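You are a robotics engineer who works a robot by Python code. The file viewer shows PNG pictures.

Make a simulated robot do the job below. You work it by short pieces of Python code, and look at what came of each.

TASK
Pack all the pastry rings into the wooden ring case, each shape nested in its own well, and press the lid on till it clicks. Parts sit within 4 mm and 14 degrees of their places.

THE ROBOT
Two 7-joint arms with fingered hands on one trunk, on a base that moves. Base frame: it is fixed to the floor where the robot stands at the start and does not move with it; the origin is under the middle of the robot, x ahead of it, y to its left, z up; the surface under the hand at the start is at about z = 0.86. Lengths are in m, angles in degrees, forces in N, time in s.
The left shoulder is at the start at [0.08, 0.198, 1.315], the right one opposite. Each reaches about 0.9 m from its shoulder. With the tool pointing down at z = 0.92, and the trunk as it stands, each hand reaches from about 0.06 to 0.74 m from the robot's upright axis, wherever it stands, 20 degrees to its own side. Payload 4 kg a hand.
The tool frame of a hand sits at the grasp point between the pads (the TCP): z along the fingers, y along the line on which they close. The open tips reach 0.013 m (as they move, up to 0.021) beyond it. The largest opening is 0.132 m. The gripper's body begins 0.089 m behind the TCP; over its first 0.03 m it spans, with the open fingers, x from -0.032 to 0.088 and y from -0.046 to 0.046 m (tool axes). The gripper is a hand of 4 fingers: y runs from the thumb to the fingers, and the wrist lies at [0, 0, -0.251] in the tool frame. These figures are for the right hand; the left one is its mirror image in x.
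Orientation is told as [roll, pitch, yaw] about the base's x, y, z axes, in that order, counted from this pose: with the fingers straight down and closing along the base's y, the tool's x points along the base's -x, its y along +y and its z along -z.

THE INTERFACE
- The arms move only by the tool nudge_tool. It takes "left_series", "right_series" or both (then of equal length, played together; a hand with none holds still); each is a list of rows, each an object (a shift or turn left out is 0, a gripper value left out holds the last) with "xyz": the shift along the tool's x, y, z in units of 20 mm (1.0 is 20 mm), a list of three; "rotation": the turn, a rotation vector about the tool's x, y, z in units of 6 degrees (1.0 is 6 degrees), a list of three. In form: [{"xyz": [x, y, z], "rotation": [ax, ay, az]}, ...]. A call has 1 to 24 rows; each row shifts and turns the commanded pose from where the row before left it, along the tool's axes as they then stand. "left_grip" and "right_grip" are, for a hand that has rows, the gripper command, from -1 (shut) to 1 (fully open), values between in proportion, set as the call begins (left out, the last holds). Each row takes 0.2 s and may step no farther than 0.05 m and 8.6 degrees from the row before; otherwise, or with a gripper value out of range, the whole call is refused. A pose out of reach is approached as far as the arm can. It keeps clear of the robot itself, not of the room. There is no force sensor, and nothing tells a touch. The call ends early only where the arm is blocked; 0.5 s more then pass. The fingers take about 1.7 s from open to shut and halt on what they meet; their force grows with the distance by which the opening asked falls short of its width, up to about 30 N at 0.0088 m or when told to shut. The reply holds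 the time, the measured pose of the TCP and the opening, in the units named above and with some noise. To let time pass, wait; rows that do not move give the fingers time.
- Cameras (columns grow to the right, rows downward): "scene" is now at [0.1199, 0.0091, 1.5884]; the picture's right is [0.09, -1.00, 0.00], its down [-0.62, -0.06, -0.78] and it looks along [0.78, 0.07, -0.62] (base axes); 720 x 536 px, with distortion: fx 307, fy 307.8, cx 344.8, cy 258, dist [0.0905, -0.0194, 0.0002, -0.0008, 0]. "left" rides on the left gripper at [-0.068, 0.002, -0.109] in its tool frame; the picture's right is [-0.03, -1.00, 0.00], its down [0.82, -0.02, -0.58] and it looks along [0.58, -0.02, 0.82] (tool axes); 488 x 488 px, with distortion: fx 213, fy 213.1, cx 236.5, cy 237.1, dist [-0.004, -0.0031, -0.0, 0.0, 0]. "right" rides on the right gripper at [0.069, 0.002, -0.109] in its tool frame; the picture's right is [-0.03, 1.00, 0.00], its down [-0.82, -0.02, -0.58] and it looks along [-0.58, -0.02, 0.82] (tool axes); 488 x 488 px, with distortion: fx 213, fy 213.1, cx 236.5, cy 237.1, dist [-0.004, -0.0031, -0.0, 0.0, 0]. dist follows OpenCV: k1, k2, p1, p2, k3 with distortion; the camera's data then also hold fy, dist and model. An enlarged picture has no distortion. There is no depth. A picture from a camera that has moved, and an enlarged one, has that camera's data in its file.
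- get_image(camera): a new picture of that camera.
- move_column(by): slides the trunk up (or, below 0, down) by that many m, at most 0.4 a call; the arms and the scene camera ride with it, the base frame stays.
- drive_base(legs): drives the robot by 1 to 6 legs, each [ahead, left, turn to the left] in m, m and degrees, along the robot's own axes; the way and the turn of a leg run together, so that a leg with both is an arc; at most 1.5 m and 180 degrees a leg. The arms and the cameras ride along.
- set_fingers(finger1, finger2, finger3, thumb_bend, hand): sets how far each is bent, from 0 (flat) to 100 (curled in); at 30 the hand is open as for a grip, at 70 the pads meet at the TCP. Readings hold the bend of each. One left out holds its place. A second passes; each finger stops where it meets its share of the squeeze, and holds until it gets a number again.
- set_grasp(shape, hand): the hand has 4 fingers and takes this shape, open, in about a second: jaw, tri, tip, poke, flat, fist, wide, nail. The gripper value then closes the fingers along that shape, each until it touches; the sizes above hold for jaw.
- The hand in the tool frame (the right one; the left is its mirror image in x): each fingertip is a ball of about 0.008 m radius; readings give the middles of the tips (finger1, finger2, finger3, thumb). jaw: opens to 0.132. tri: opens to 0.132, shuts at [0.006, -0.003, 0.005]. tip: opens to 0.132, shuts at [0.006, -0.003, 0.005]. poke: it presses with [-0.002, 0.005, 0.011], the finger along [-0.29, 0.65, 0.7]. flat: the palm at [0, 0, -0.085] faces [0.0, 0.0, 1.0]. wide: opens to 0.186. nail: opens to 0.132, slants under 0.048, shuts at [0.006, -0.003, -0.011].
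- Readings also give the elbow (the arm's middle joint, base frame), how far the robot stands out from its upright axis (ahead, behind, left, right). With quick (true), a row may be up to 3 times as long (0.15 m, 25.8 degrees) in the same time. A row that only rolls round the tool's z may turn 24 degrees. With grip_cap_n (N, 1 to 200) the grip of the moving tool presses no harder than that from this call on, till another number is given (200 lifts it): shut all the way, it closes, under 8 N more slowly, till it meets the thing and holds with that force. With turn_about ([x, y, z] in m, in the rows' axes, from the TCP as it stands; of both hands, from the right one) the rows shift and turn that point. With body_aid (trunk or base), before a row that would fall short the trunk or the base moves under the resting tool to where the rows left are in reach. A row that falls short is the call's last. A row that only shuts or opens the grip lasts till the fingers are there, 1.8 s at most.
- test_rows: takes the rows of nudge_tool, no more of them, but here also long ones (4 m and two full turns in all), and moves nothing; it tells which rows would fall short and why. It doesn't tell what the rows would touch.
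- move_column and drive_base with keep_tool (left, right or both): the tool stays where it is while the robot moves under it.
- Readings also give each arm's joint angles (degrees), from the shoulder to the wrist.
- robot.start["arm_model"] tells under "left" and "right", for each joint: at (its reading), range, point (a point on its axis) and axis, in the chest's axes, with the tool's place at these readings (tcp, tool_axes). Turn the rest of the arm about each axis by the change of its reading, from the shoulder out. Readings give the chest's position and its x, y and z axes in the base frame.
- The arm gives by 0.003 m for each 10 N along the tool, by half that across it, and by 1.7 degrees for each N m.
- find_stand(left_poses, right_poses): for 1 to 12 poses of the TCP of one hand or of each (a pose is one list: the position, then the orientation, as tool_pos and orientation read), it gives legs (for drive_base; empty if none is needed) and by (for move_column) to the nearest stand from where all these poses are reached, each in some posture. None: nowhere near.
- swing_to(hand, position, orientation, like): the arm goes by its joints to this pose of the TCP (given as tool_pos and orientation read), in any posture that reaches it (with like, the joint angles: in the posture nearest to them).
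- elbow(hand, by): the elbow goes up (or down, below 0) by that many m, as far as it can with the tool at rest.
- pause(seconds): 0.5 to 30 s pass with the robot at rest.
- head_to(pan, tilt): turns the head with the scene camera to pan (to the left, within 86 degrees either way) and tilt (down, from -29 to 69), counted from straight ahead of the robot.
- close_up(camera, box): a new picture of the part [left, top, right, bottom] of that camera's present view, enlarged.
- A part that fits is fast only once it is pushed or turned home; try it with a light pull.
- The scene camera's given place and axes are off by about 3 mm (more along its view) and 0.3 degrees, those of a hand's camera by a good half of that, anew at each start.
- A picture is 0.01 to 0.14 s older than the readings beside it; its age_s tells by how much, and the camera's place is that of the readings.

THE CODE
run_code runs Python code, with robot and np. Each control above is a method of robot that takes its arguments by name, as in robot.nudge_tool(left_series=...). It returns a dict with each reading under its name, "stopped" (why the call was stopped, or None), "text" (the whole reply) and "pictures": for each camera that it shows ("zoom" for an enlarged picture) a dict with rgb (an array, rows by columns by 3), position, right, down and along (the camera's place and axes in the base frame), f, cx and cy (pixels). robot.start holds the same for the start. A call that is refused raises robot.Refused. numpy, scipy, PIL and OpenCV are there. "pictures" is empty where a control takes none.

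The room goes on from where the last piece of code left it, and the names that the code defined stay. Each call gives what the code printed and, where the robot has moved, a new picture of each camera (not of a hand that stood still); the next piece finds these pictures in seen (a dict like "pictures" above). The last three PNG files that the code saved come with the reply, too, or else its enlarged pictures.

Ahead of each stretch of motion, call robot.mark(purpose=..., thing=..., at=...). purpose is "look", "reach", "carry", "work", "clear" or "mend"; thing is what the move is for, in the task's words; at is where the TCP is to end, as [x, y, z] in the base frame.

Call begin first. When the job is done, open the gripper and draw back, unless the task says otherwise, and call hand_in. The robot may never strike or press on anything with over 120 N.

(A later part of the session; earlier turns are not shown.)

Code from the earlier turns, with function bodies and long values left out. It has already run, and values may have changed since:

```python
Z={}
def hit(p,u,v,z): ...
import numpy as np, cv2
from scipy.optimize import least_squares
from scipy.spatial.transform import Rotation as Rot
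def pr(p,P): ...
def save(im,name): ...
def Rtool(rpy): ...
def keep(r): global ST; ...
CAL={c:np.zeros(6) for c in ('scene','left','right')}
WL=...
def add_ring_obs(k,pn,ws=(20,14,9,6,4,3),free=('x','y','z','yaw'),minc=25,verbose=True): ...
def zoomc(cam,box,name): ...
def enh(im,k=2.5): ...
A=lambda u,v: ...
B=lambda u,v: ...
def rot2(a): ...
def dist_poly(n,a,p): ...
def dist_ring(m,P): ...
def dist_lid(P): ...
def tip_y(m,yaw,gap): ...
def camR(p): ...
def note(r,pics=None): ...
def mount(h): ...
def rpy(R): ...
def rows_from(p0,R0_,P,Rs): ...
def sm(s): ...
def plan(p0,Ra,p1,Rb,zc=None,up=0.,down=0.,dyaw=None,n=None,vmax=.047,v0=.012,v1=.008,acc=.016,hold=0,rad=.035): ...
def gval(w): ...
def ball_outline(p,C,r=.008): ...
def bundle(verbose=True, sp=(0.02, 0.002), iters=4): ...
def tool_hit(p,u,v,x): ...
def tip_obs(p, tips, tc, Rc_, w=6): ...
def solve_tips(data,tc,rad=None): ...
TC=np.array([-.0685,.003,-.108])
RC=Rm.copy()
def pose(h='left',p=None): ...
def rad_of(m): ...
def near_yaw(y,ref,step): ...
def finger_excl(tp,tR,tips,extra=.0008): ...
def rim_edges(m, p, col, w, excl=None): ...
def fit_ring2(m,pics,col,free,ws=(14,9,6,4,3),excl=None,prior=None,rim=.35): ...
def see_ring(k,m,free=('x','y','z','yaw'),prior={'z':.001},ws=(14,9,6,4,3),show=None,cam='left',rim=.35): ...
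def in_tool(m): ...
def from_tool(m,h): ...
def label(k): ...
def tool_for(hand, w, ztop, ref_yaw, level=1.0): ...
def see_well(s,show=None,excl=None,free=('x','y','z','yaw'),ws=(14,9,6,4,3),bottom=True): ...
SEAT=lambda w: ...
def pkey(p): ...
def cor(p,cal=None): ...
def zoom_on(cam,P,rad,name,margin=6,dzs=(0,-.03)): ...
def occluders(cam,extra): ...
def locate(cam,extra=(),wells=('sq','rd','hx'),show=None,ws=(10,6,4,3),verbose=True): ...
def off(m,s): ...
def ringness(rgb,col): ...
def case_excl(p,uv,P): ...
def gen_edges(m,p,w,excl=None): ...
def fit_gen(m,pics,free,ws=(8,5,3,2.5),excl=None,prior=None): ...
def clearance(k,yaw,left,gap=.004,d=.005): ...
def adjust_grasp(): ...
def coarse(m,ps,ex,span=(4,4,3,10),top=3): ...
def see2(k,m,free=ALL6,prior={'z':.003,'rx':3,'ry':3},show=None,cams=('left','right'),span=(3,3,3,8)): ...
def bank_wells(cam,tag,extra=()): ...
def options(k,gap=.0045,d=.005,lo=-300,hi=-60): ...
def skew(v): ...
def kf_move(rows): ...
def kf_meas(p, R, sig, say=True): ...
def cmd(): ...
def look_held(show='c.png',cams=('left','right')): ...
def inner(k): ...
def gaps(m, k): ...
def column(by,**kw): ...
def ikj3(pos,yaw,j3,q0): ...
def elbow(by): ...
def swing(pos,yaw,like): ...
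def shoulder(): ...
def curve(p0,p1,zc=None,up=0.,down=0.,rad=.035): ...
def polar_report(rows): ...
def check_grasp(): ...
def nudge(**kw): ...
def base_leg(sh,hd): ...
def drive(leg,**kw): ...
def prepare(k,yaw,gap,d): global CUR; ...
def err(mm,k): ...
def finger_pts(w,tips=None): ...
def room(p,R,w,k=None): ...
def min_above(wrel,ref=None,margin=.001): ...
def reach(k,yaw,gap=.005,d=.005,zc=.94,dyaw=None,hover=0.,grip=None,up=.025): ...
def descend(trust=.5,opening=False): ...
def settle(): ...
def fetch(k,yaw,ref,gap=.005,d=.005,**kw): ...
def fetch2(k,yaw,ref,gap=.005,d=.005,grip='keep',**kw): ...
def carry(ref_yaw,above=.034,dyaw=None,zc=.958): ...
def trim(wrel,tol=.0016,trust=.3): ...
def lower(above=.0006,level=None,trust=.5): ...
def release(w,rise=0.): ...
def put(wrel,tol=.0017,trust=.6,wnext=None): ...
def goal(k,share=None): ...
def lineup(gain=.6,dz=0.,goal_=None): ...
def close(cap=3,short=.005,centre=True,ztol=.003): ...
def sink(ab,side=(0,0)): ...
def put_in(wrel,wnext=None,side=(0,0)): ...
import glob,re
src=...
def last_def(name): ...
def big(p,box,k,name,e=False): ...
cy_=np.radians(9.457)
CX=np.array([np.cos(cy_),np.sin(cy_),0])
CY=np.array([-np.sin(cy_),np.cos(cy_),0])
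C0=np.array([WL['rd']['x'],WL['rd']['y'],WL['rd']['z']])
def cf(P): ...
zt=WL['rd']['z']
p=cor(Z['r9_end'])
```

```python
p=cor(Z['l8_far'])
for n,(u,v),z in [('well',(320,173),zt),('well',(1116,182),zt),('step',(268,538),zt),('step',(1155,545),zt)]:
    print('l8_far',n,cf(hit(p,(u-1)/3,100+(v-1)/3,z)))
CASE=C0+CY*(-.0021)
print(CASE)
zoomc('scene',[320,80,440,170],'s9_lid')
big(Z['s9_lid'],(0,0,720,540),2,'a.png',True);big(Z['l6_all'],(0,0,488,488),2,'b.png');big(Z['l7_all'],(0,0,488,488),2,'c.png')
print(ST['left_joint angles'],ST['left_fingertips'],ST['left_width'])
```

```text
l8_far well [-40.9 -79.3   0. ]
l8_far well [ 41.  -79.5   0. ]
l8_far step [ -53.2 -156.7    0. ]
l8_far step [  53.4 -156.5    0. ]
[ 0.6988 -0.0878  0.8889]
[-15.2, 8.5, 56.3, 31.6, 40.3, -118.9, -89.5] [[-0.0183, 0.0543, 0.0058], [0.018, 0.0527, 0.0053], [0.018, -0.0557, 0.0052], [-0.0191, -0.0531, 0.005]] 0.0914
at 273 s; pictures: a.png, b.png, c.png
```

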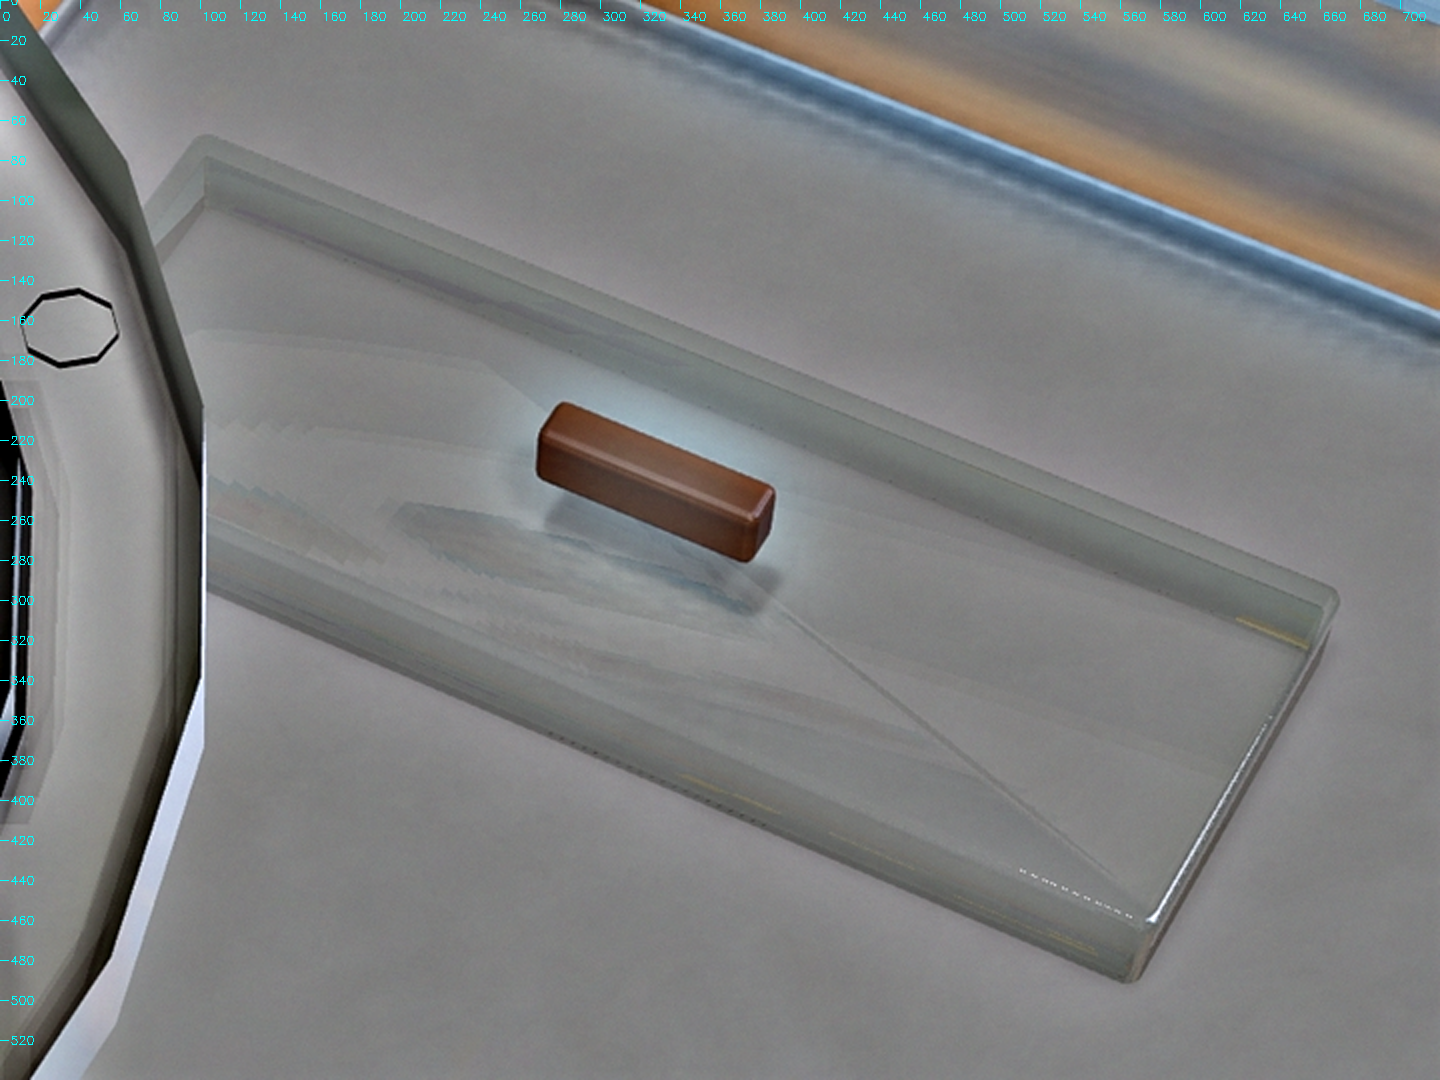

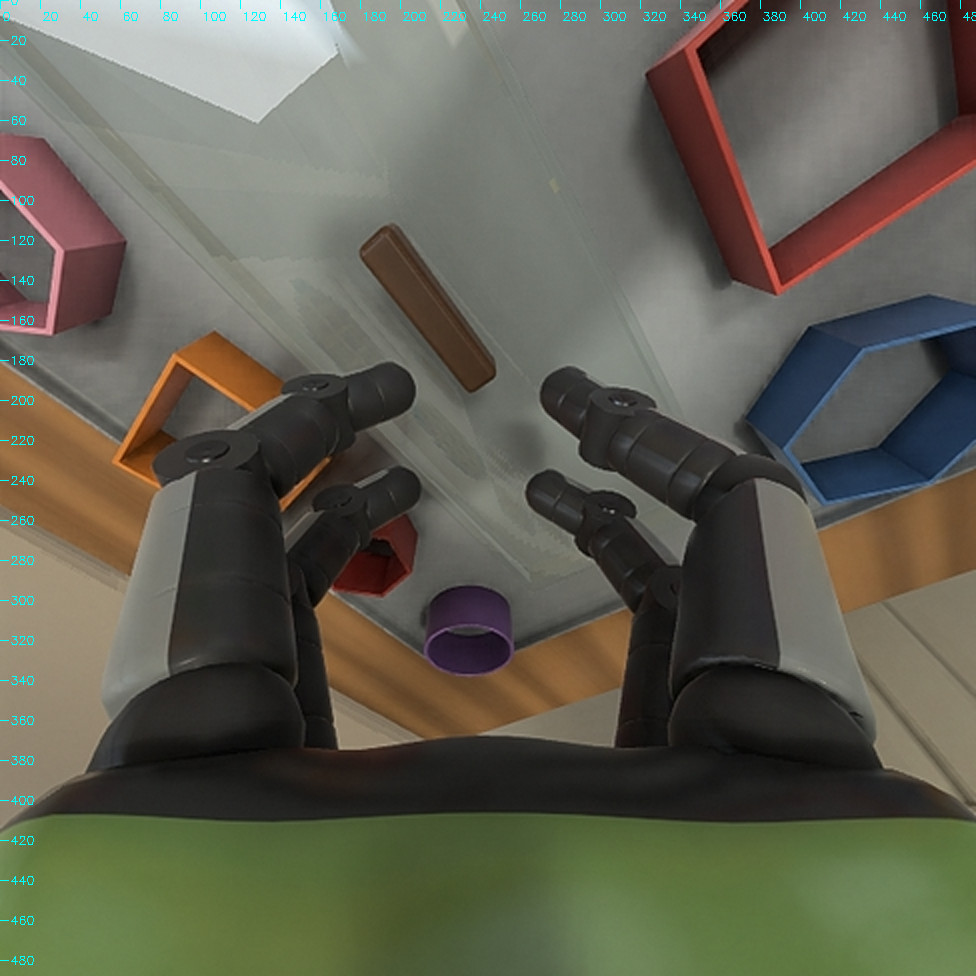

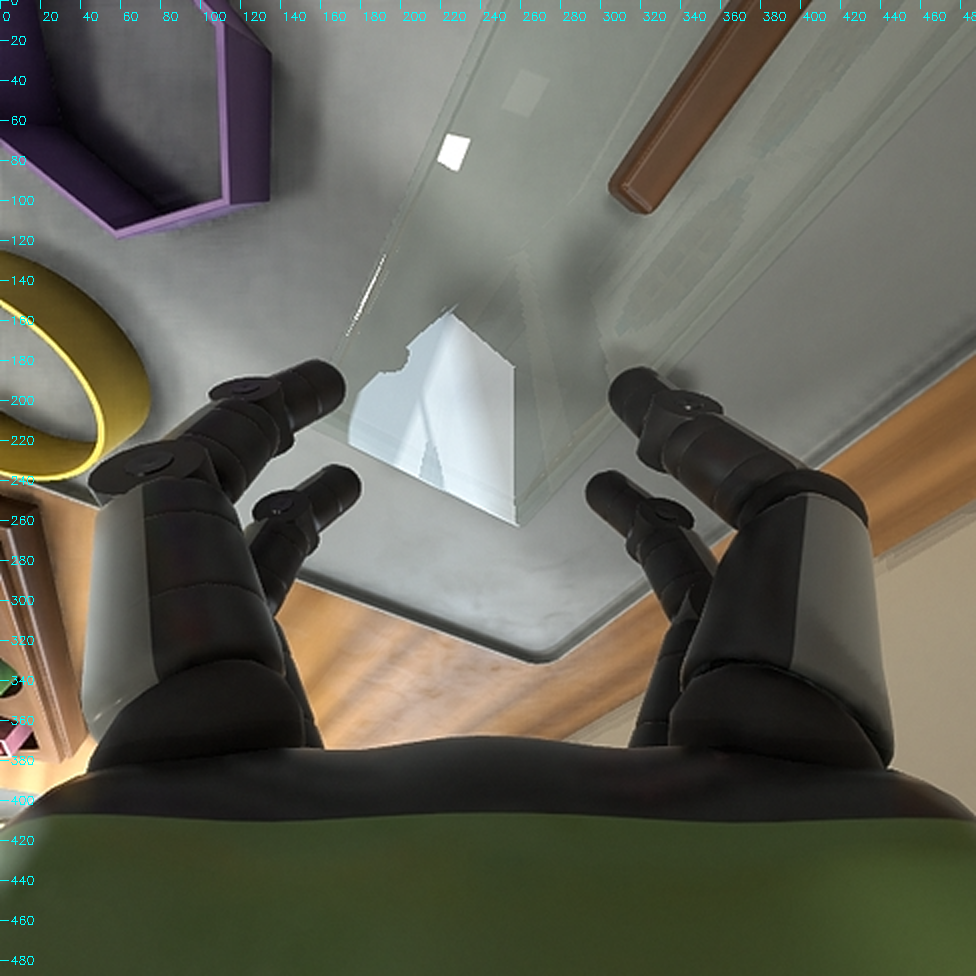

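```python
code='''
from scipy.spatial import ConvexHull
_sph=np.array([[np.cos(a)*np.cos(b),np.sin(a)*np.cos(b),np.sin(b)] for a in np.arange(12)*np.pi/6 for b in np.radians([-90,-60,-30,0,30,60,90])])
def rbox(c,R,hx,hy,z0,z1,r,rb=None):
    rb=r if rb is None else rb
    top=np.array([[sx*(hx-r),sy*(hy-r),z1-r] for sx in(-1,1) for sy in(-1,1)]);bot=np.array([[sx*(hx-rb),sy*(hy-rb),z0+rb] for sx in(-1,1) for sy in(-1,1)])
    P=np.r_[(top[:,None]+r*_sph[None]).reshape(-1,3),(bot[:,None]+rb*_sph[None]).reshape(-1,3)]
    return c+P@R.T
def hull_d(uv,pts):
    h=ConvexHull(uv);return (pts@h.equations[:,:2].T+h.equations[:,2]).max(1)
def brown_contour(p,seed,k=4):
    im=cv2.resize(p['rgb'],None,fx=k,fy=k,interpolation=cv2.INTER_CUBIC).astype(float)
    s=(im[...,0]-im[...,1]*.5-im[...,2]*.5)/(im.sum(2)/3+12)
    sd=(int(seed[0]*k),int(seed[1]*k));th=s[sd[1]-6:sd[1]+6,sd[0]-6:sd[0]+6].mean()*.4
    m=(s>th).astype(np.uint8);n,lab=cv2.connectedComponents(m);m=(lab==lab[sd[1],sd[0]]).astype(np.uint8)
    c=max(cv2.findContours(m,cv2.RETR_EXTERNAL,cv2.CHAIN_APPROX_NONE)[0],key=len)[:,0].astype(float)
    H,W=m.shape;c=c[(c[:,0]>3)&(c[:,1]>3)&(c[:,0]<W-4)&(c[:,1]<H-4)]
    return ((c+.5)/k-.5)[::max(1,len(c)//150)]
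def Rzd(a): return Rot.from_euler('z',a,degrees=True).as_matrix()
'''
open('lib15.py','w').write(code);exec(code)
obsH=[(cor(Z['s9_lid']),brown_contour(Z['s9_lid'],(325,245))),(cor(Z['l6_all']),brown_contour(Z['l6_all'],(213,155))),(cor(Z['l7_all']),brown_contour(Z['l7_all'],(350,50)))]
def hres(x,ob):
    P=rbox(np.array([x[0],x[1],0])*1e-3,Rzd(x[2]),x[3]*1e-3,x[4]*1e-3,x[5]*1e-3,x[6]*1e-3,.002)
    return [hull_d(pr(p,P),c)*np.linalg.norm(P.mean(0)-p['position'])/p['f']*1000 for p,c in ob]
r_=least_squares(lambda x:np.concatenate(hres(x,obsH)),[888,386,1.4,6,30,887,902],loss='soft_l1',f_scale=.3)
print(r_.x.round(2),[np.std(a).round(2) for a in hres(r_.x,obsH)])
for i in range(3):
    r2=least_squares(lambda x:np.concatenate(hres(np.r_[x[:3],r_.x[3:]],obsH[i:i+1])),r_.x[:3],loss='soft_l1',f_scale=.3);print(i,r2.x.round(2))
```

```text
[888.71 386.83   1.4    6.68  29.18 888.37 902.87] [np.float64(0.24), np.float64(1.04), np.float64(0.25)]
0 [888.71 387.12   1.42]
1 [889.15 385.08   1.35]
2 [888.57 387.08   1.33]
at 273 s; pictures: none, as the robot has not moved
```

```python
p0,R0=cmd();print(p0,rpy(R0))
H=np.array([0.8887,0.3868,0.]);RH=Rtool([0,0,91.4])
rows=plan(p0,R0,H+[0,0,.935],RH,zc=.952,up=.03,down=.005)
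print(len(rows),polar_report(rows))
r=robot.test_rows(left_series=rows);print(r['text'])
r=robot.test_rows(left_series=rows+[{'xyz':[0,0,1.7]}]);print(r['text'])
print(last_def('fetch2'))
print(last_def('gval'))
```

```text
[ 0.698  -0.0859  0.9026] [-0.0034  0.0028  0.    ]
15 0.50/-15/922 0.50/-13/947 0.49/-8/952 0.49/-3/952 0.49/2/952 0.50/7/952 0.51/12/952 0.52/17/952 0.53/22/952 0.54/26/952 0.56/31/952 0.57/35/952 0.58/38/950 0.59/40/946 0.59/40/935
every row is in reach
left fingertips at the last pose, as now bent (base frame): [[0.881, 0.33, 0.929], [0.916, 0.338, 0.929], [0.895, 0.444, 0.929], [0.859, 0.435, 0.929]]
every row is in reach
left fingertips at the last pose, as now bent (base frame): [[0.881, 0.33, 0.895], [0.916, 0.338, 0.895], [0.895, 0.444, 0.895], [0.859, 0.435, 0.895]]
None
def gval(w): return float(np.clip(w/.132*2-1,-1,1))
at 273 s; pictures: scene
```

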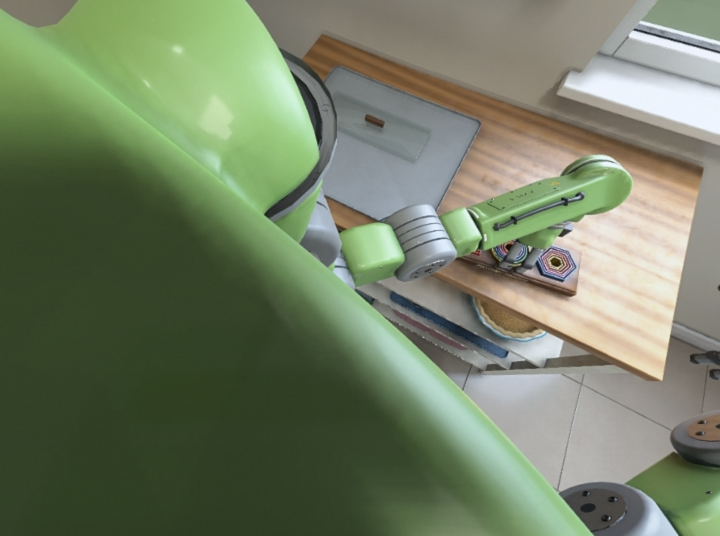

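```python
print([l for l in src.split('\n') if re.search(r'\bR0\b',l)][:10])
R0=np.diag([-1.,1,-1])
pa,Ra=cmd();print(pa,rpy(Ra),ST['left_orientation'],ST['left_tool_pos'])
RH=Rtool([0,0,91.4]);print(RH.round(3),Ra.round(3))
rows=plan(pa,Ra,H+[0,0,.935],RH,zc=.952,up=.03,down=.005)
print(len(rows),polar_report(rows))
r=robot.test_rows(left_series=rows+[{'xyz':[0,0,1.7]}]);print(r['text'])
```

```text
["def rpy(R): return Rot.from_matrix(R@R0).as_euler('xyz',degrees=True)"]
[ 0.698  -0.0859  0.9026] [  0.0149  -0.0143 100.0057] [0.2, -0.1, 100.1] [0.6973, -0.0869, 0.902]
[[ 0.024 -1.     0.   ]
 [-1.    -0.024  0.   ]
 [ 0.     0.    -1.   ]] [[ 0.174 -0.985 -0.   ]
 [-0.985 -0.174  0.   ]
 [-0.     0.    -1.   ]]
15 0.50/-15/921 0.50/-13/946 0.49/-8/952 0.49/-3/952 0.49/2/952 0.50/7/952 0.51/12/952 0.52/17/952 0.53/22/952 0.54/26/952 0.56/31/952 0.57/35/952 0.58/38/950 0.59/40/945 0.59/40/935
every row is in reach
left fingertips at the last pose, as now bent (base frame): [[0.833, 0.403, 0.896], [0.835, 0.367, 0.896], [0.943, 0.37, 0.895], [0.94, 0.407, 0.895]]
at 273 s; pictures: scene
```

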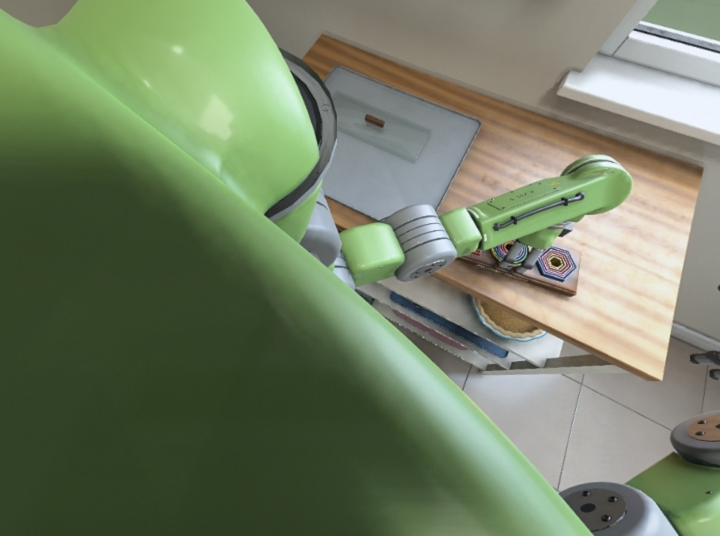

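```python
robot.mark(purpose='reach',thing='lid',at=[0.8887,0.3868,0.9025])
r=nudge(left_series=rows)
pz=zoom_on('left',[H[0],H[1],.903],.036,'l10_h',dzs=(0,-.015));ps=zoomc('scene',[320,80,440,170],'s10_lid')
pa_=zoomc('left',[0,0,488,488],'l10_all')
big(pz,(0,0,488,488),2,'a.png');big(pa_,(0,0,488,488),2,'b.png',True)
```

```text
t=276.6  L [888.2 386.8 935.3] [ 0.19 -0.24 91.44] w=91.4 j [39.5, 42.7, 25.5, 24.4, 37.1, -113.3, -155.9] settled [0. 0. 0.]
at 277 s; pictures: scene, left, a.png, b.png
```

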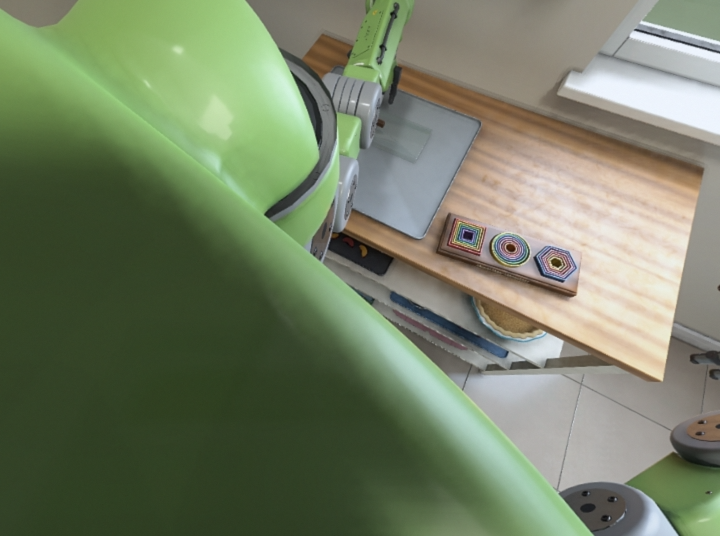

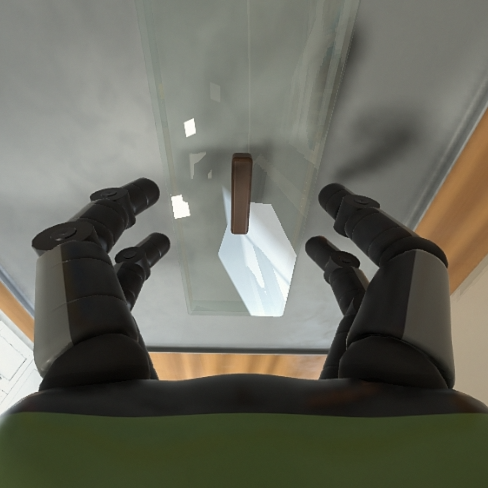

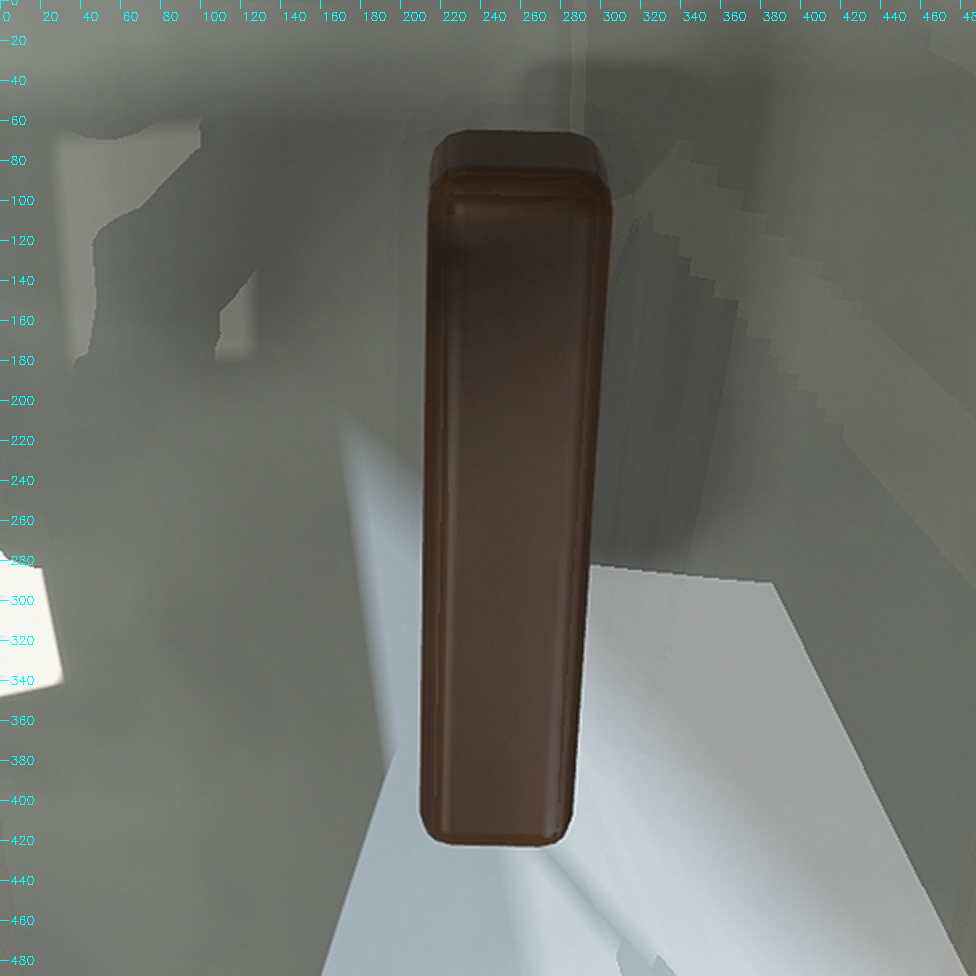

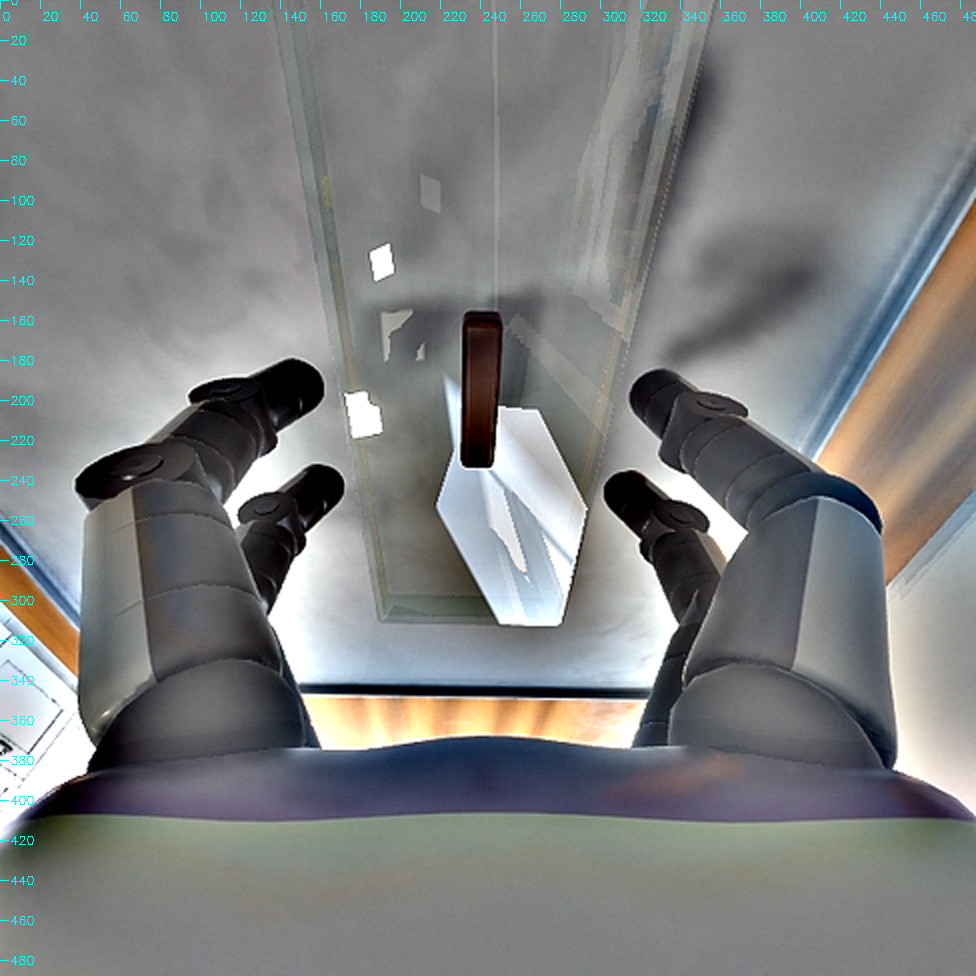

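```python
def dark_contour(p,seed,k=2):
    im=cv2.resize(p['rgb'],None,fx=k,fy=k,interpolation=cv2.INTER_CUBIC).astype(float)
    s=cv2.GaussianBlur(im[...,0]-im[...,1],(0,0),1);g=im.mean(2)
    m=((s>4)&(g<110)).astype(np.uint8);m=cv2.morphologyEx(m,cv2.MORPH_CLOSE,np.ones((9,9)))
    n,lab=cv2.connectedComponents(m);m=(lab==lab[int(seed[1]*k),int(seed[0]*k)]).astype(np.uint8)
    c=max(cv2.findContours(m,cv2.RETR_EXTERNAL,cv2.CHAIN_APPROX_NONE)[0],key=len)[:,0].astype(float)
    return ((c+.5)/k-.5)[::max(1,len(c)//200)]
def refine_edges(p,c,w=5):
    g=cv2.GaussianBlur(p['rgb'].astype(np.float32).mean(2),(0,0),.7);t=np.roll(c,-3,0)-np.roll(c,3,0);n=np.c_[t[:,1],-t[:,0]];n/=np.linalg.norm(n,axis=1)[:,None]
    n*=np.sign(((c-c.mean(0))*n).sum(1))[:,None];ss=np.arange(-w,w+.01,.25);o=[]
    for a,b in zip(c,n):
        q=a+ss[:,None]*b;v=cv2.remap(g,q[:,0].astype(np.float32)[None],q[:,1].astype(np.float32)[None],cv2.INTER_LINEAR)[0];d=np.convolve(np.gradient(v),np.ones(5)/5,'same');o.append(q[np.argmax(d)])
    return np.array(o)
pz=Z['l10_h'];c=refine_edges(pz,dark_contour(pz,(255,250)));ob=[(cor(pz),c)]
xa=r_.x.copy()
f=lambda x:np.concatenate(hres(np.r_[x[:3],x[3],x[4],x[5],x[6]],ob)+[[(x[5]-888.2)*2,(x[6]-902.9)*2]])
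r2=least_squares(f,xa,loss='soft_l1',f_scale=.1);print(r2.x.round(2),np.std(r2.fun))
r3=least_squares(lambda x:np.concatenate(hres(np.r_[x[:3],7,30,x[3]-14,x[3]],ob)),[888,387,1.4,903],loss='soft_l1',f_scale=.1);print(r3.x.round(2),np.std(r3.fun))
r4=least_squares(lambda x:np.concatenate(hres(x,ob+[obsH[0],obsH[2]])),xa,loss='soft_l1',f_scale=.1);print(r4.x.round(2),np.std(r4.fun))
print(pose(),cmd())
zoomc('scene',[425,195,595,315],'s10_case');zoomc('right',[160,200,280,320],'r10_all')
big(Z['s10_case'],(0,0,720,540),2,'a.png');big(Z['r10_all'],(0,0,488,488),2,'b.png')
```

```text
[889.76 388.28   1.46   6.93  30.01 888.19 902.92] 0.11130002251560232
[889.77 388.28   1.47 902.56] 0.13721610126300332
[889.24 387.94   0.64   6.72  29.92 887.58 901.98] 0.5748923755466926
(array([0.8882, 0.3868, 0.9353]), array([[ 0.0252, -0.9997, -0.0034],
       [-0.9997, -0.0252,  0.0041],
       [-0.0042,  0.0033, -1.    ]])) (array([0.8883, 0.3865, 0.9347]), array([[ 0.0247, -0.9997, -0.0005],
       [-0.9997, -0.0247,  0.0002],
       [-0.0002,  0.0005, -1.    ]]))
at 277 s; pictures: a.png, b.png
```

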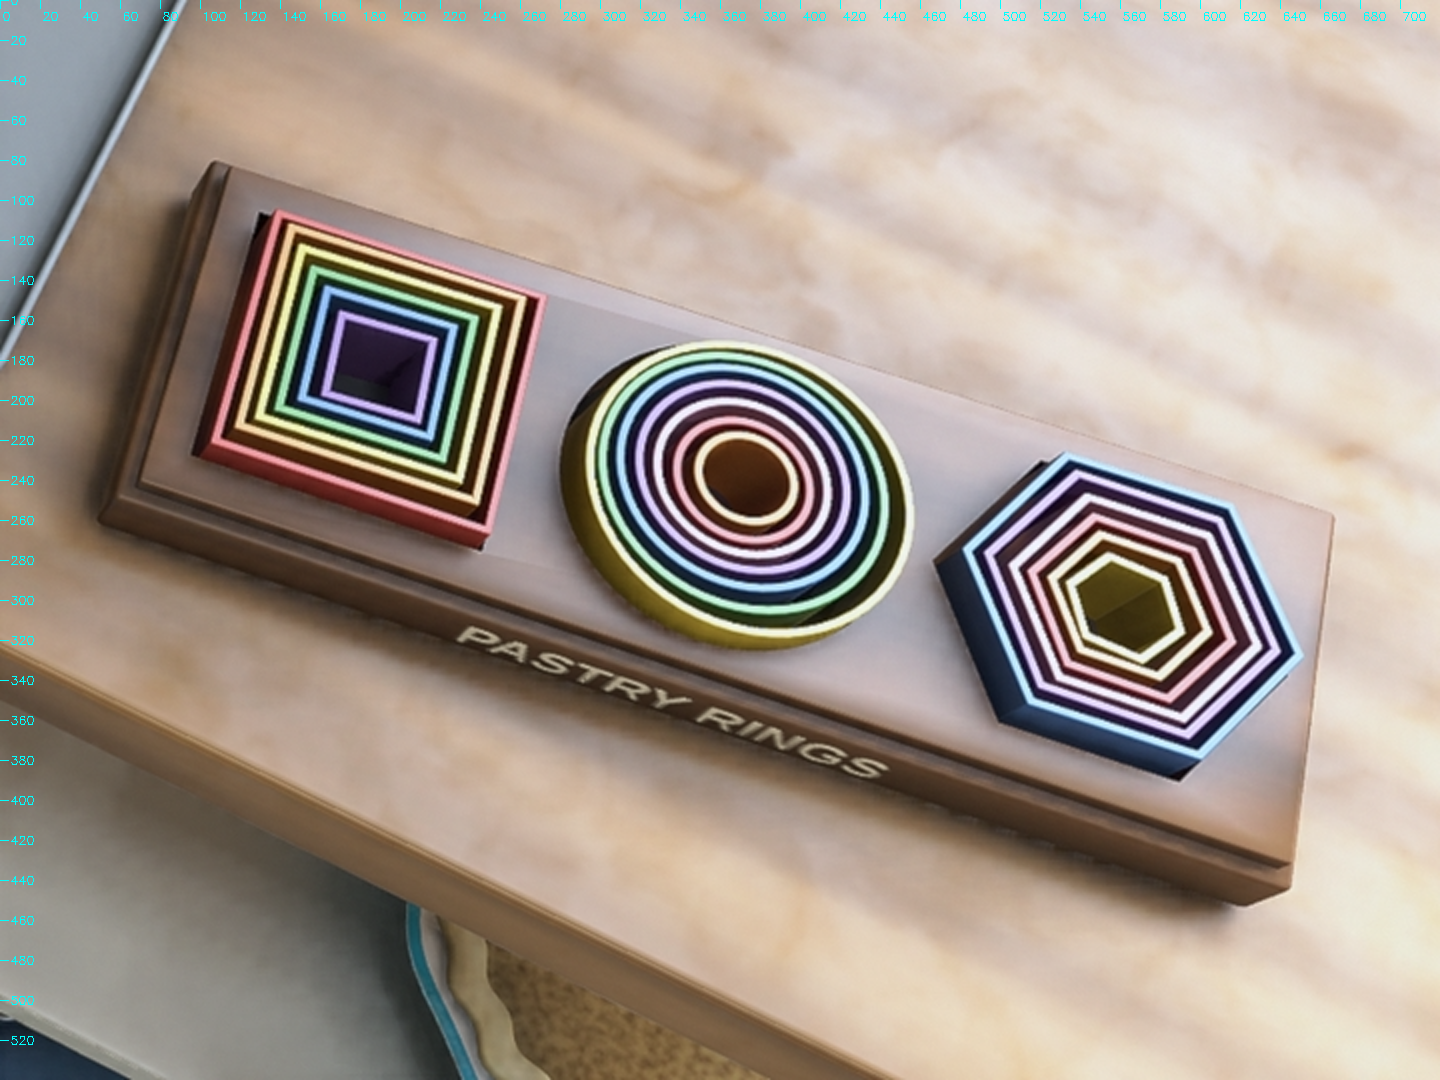

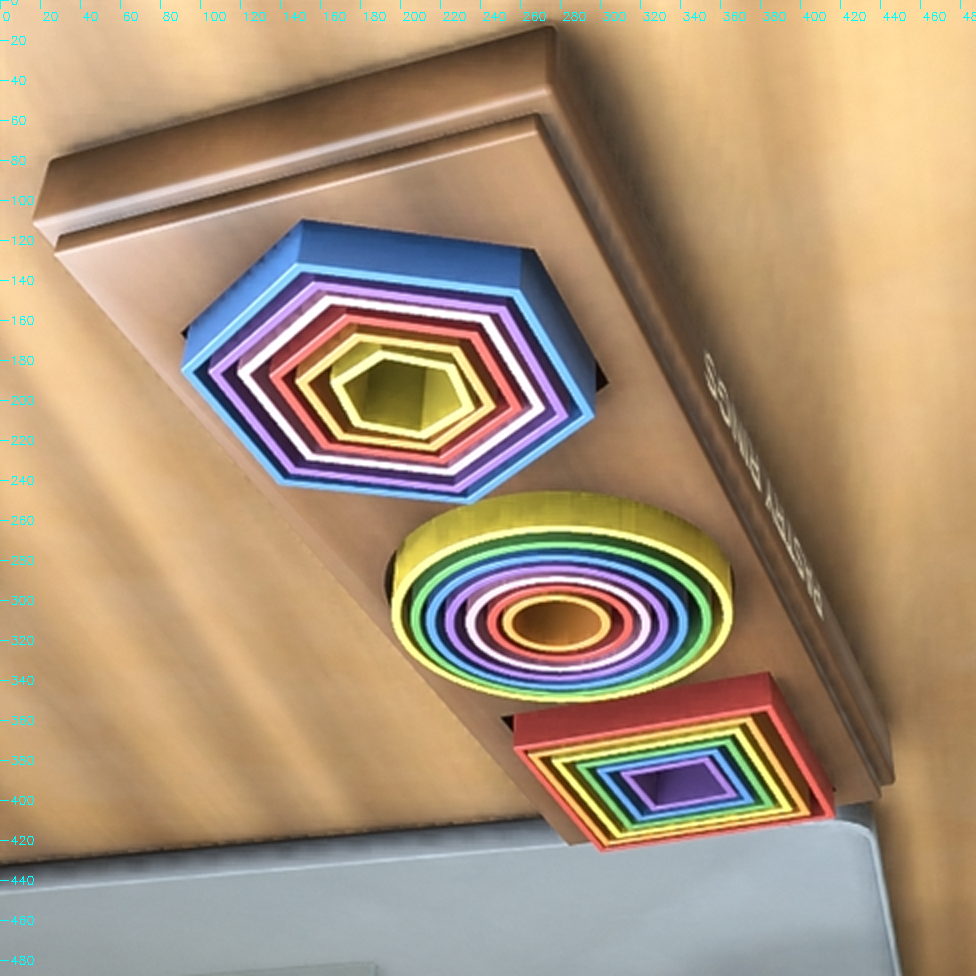

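```python
tp,tR=pose();hT=np.array([r2.x[0],r2.x[1],902.75])*1e-3;dt=tR.T@(hT-tp);print(dt*1000)
pa,Ra=cmd()
goal=pa+Ra@np.array([dt[0],dt[1]+.0003,0]);goal[2]=pa[2]-(dt[2]+.0145-.0133-.0012)
print(goal)
rows=plan(pa,Ra,goal,Rtool([0,0,91.45]),v0=.004,v1=.004,acc=.004,hold=1)
print(len(rows),polar_report(rows))
robot.mark(purpose='reach',thing='lid',at=[float(v) for v in goal.round(4)])
r=nudge(left_series=rows,left_grip=gval(.030),grip_cap_n=20)
print(r['left_fingertips'])
pz=zoom_on('left',[H[0],H[1],.903],.036,'l11_h',dzs=(0,-.015));big(pz,(0,0,488,488),2,'a.png')
```

```text
[-1.2878 -1.7202 32.5293]
[0.8897 0.3878 0.9022]
6 0.59/40/935 0.59/40/930 0.59/40/922 0.59/40/913 0.60/40/907 0.60/40/902
t=279.6  L [889.1 387.7 901.4] [ 0.21 -0.18 91.47] w=28.9 j [39.6, 46.5, 17.6, 23.2, 33.3, -105.8, -159.8] settled [0. 0. 0.]
[[-0.0182, 0.0232, 0.005], [0.0185, 0.0227, 0.0048], [0.017, -0.023, 0.005], [-0.0194, -0.0222, 0.005]]
at 280 s; pictures: scene, left, a.png
```

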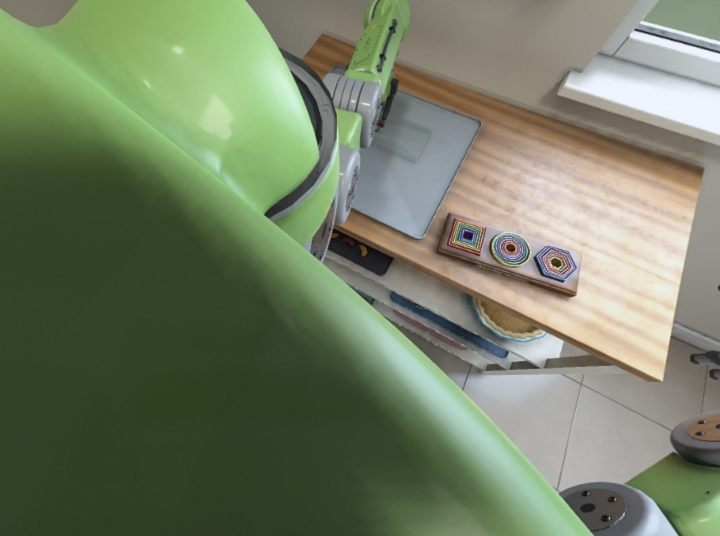

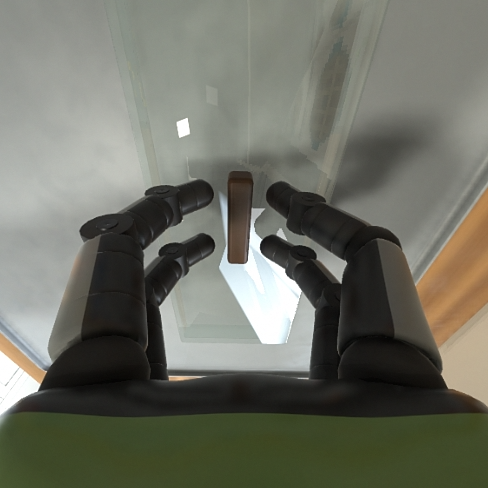

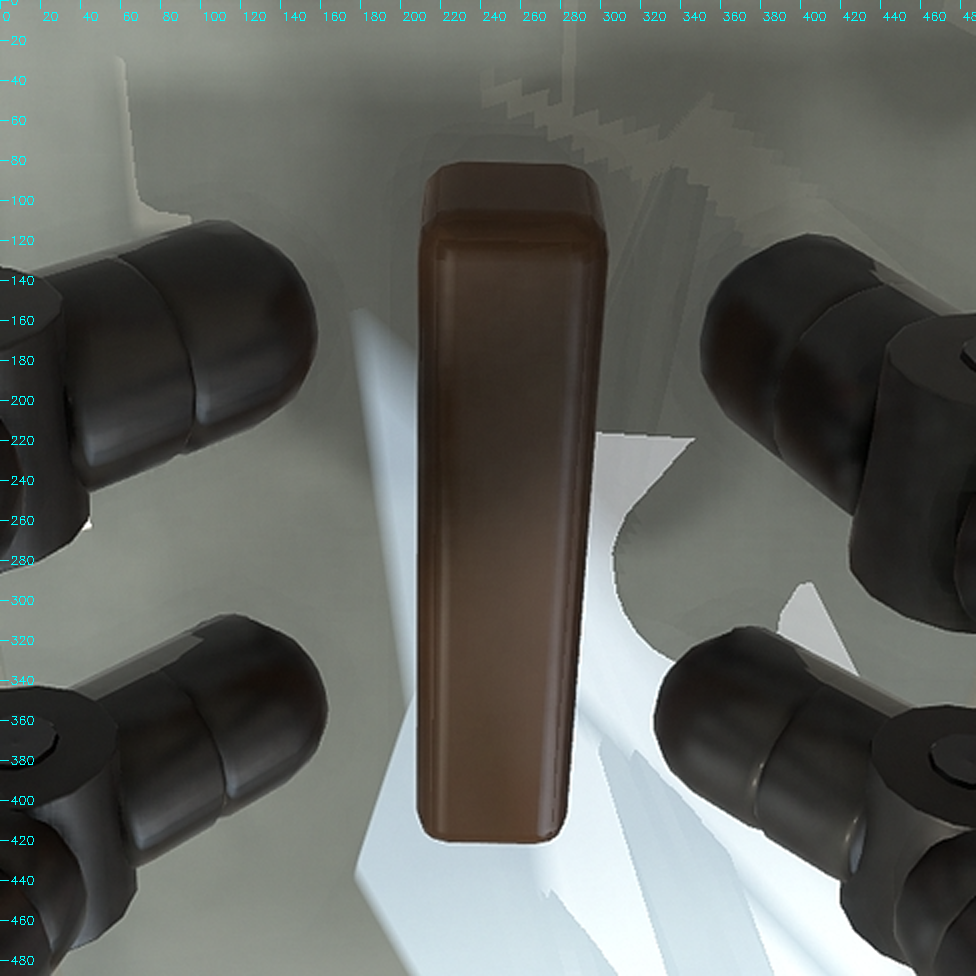

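```python
def toolcam(p):
    q=dict(p);q['position']=TC.copy();q['right'],q['down'],q['along']=RC.T;return q
RL=Rtool([0,0,0]).T@Rzd(-90)   # lid axes in the tool frame when the tool is square over it
def lidR(rx,ry,yaw): return RL@Rot.from_euler('xyz',[rx,ry,yaw],degrees=True).as_matrix()
print(RL.round(2))
def hfit(p,seed,x0=(0,0,0,0)):
    c=refine_edges(p,dark_contour(p,seed));q=toolcam(p)
    def f(x):
        P=rbox(x[:3]*1e-3,lidR(0,0,x[3]),.00695,.030,-.0147,0,.002);return hull_d(pr(q,P),c)*.13/p['f']*1000
    r=least_squares(f,np.array(x0,float),loss='soft_l1',f_scale=.1);print('handle top in tool',r.x.round(2),'rms %.2f'%np.std(r.fun));return r.x
hfit(Z['l10_h'],(255,250),(0,0,32,0));hfit(Z['l11_h'],(255,250))
zoomc('left',[165,230,325,390],'l11_far');zoomc('left',[90,0,390,300],'l11_near')
big(Z['l11_far'],(0,100,488,400),3,'a.png',True);big(Z['l11_near'],(0,0,488,300),3,'b.png',True)
```

```text
[[-0. -1.  0.]
 [-1.  0.  0.]
 [ 0.  0. -1.]]
handle top in tool [-1.24 -1.73 32.38  0.03] rms 0.09
handle top in tool [ 0.76 -0.13 -0.64 -0.08] rms 0.09
at 280 s; pictures: a.png, b.png
```

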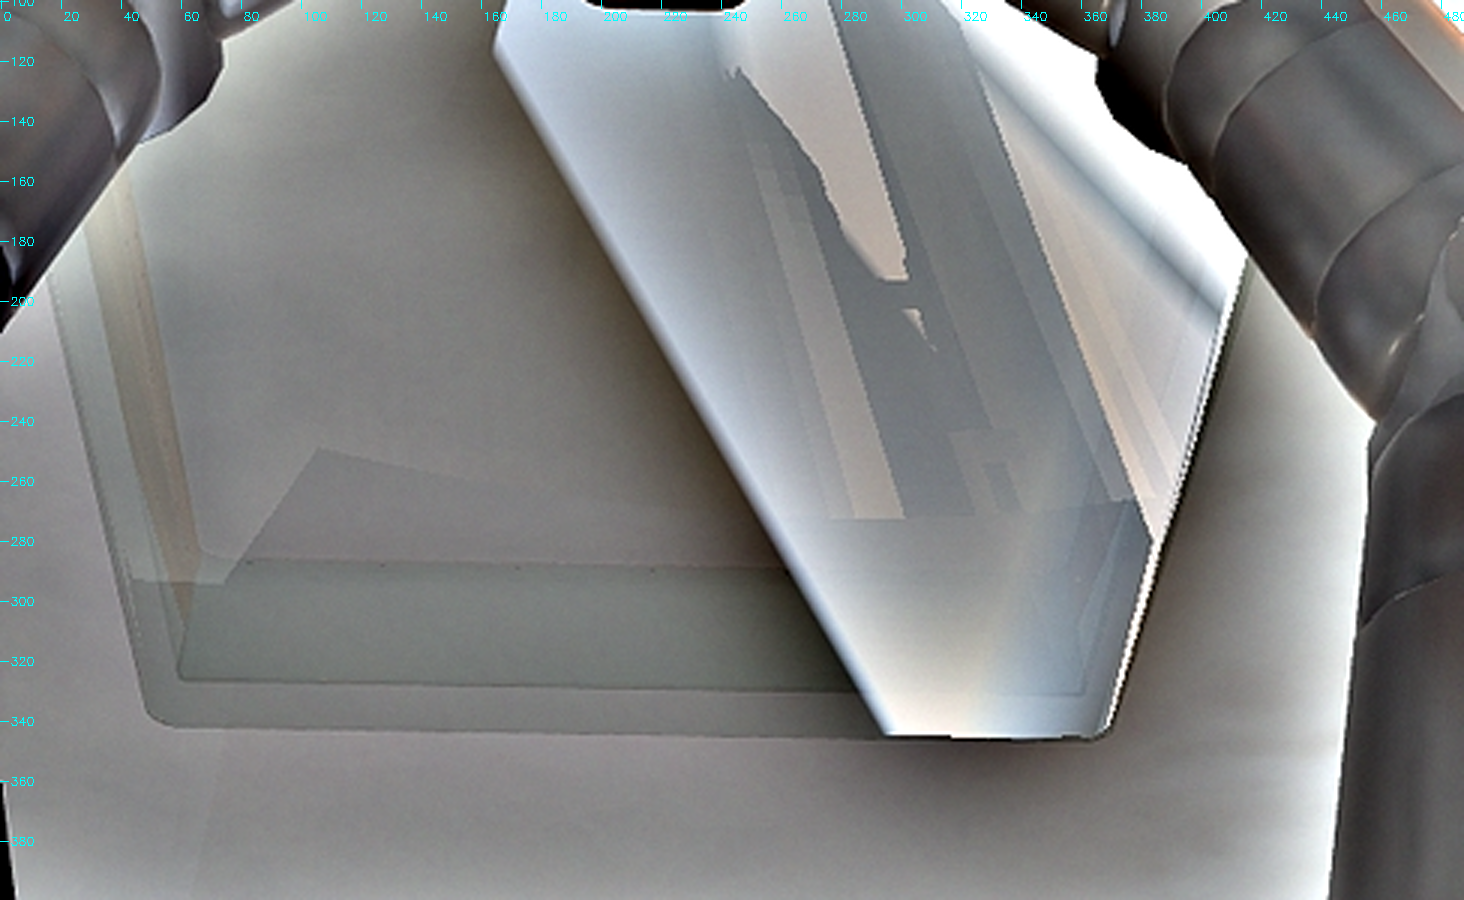

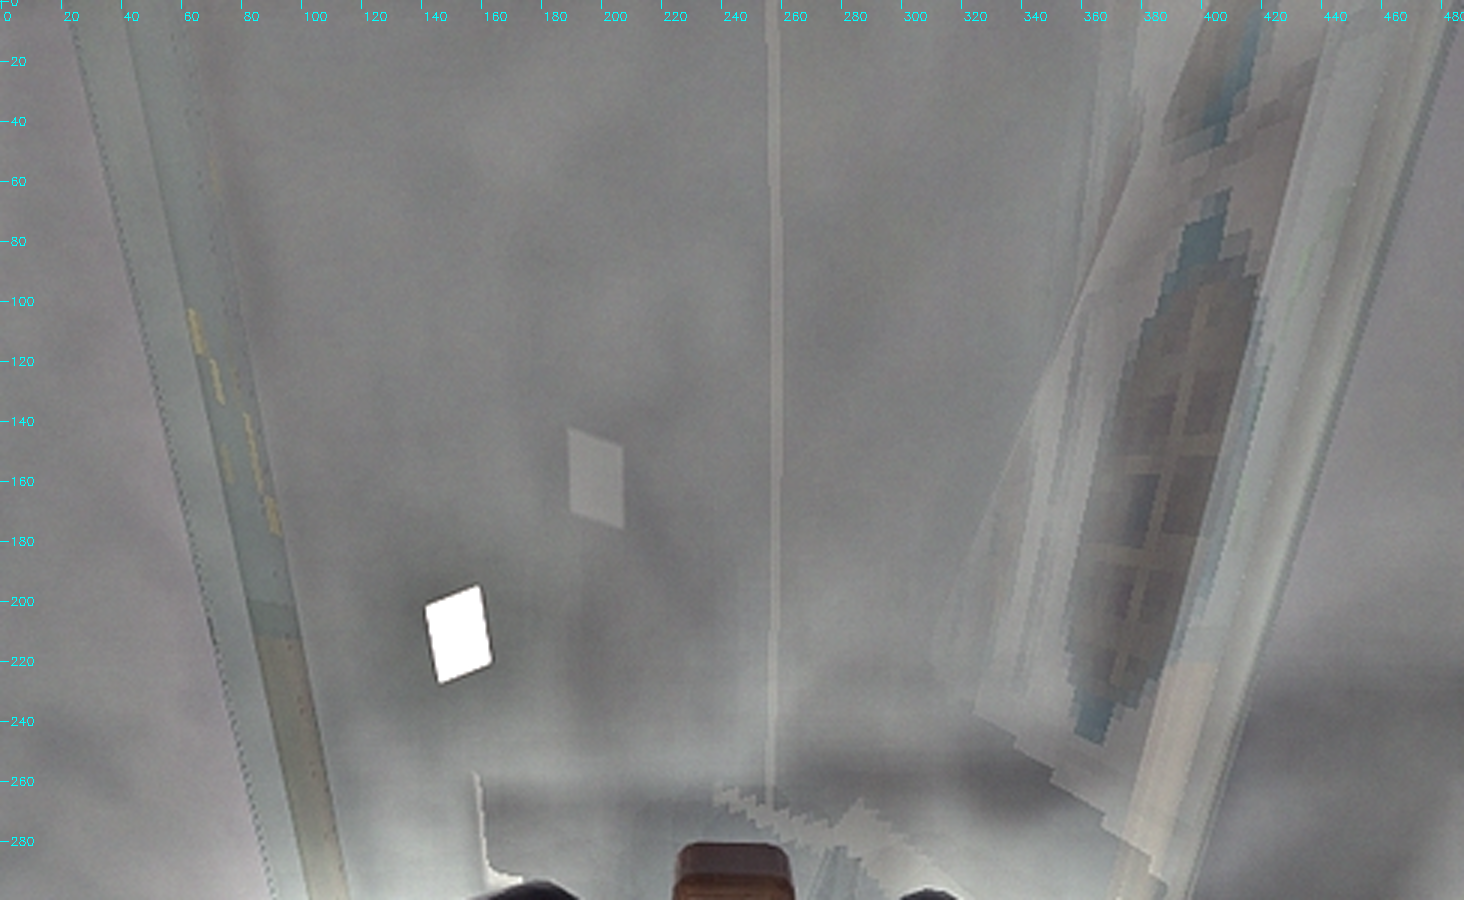

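```python
def th(p,u,v,z): return (hit(toolcam(p),u,v,z*1e-3)*1000).round(1)
F=Z['l11_far'];N=Z['l11_near']
for n,(u,v),z in [('outL',(48,278),15.5),('outL',(143,705),15.5),('outR',(1247,265),15.5),('outR',(1113,725),15.5),('far',(175,727),14.7),('far',(1090,741),14.7),('inTop',(178,680),17.1),('inTop',(1083,695),17.1),('inBot',(248,560),36.5),('inBot',(790,568),36.5),('inBotL',(200,545),36.5),('inBotL',(130,170),36.5)]:
    print(n,th(F,(u-1)/3,100+(v-1)/3,z))
for n,(u,v),z in [('outL',(72,0),15.5),('outL',(275,895),15.5),('outR',(1458,15),15.5),('outR',(1188,895),15.5),('inTopL',(125,0),17.1),('inTopL',(308,895),17.1),('inBotL',(350,895),36.5),('inBotL',(257,400),36.5)]:
    print(n,th(N,(u-1)/3,(v-1)/3,z))
```

```text
outL [80.5 57.4 15.5]
outL [156.9  58.   15.5]
outR [ 75.8 -57.2  15.5]
outR [158.5 -57.8  15.5]
far [160.3  54.5  14.7]
far [160.7 -55.2  14.7]
inTop [154.2  53.9  17.1]
inTop [154.8 -53.9  17.1]
inBot [160.1  49.5  36.5]
inBot [160.1 -20.2  36.5]
inBotL [156.9  55.3  36.5]
inBotL [88.2 55.2 36.5]
outL [-96.4  56.5  15.5]
outL [-20.3  56.9  15.5]
outR [-98.4 -57.6  15.5]
outR [-23.2 -57.4  15.5]
inTopL [-96.9  52.8  17.1]
inTopL [-19.8  53.4  17.1]
inBotL [-12.4  55.   36.5]
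inBotL [-70.6  55.1  36.5]
at 280 s; pictures: none, as the robot has not moved
```

```python
r=nudge(left_series=[{'xyz':[0,0,0]}],left_grip=-1,grip_cap_n=20)
print(r['left_fingertips'])
pz=zoom_on('left',[H[0],H[1],.903],.036,'l12_h',dzs=(0,-.015));big(pz,(0,0,488,488),2,'a.png')
zoomc('left',[165,230,325,390],'l12_far');big(Z['l12_far'],(0,100,488,400),3,'b.png',True)
```

```text
t=281.7  L [889.  388.5 901.2] [ 0.2  -0.13 91.38] w=9.2 j [39.7, 46.2, 17.9, 23.4, 33.4, -106.0, -159.8] settled [0. 0. 0.]
[[-0.018, 0.0113, 0.005], [0.0187, 0.0118, 0.0049], [0.0179, -0.0118, 0.0053], [-0.019, -0.0124, 0.0051]]
at 282 s; pictures: scene, left, a.png, b.png
```

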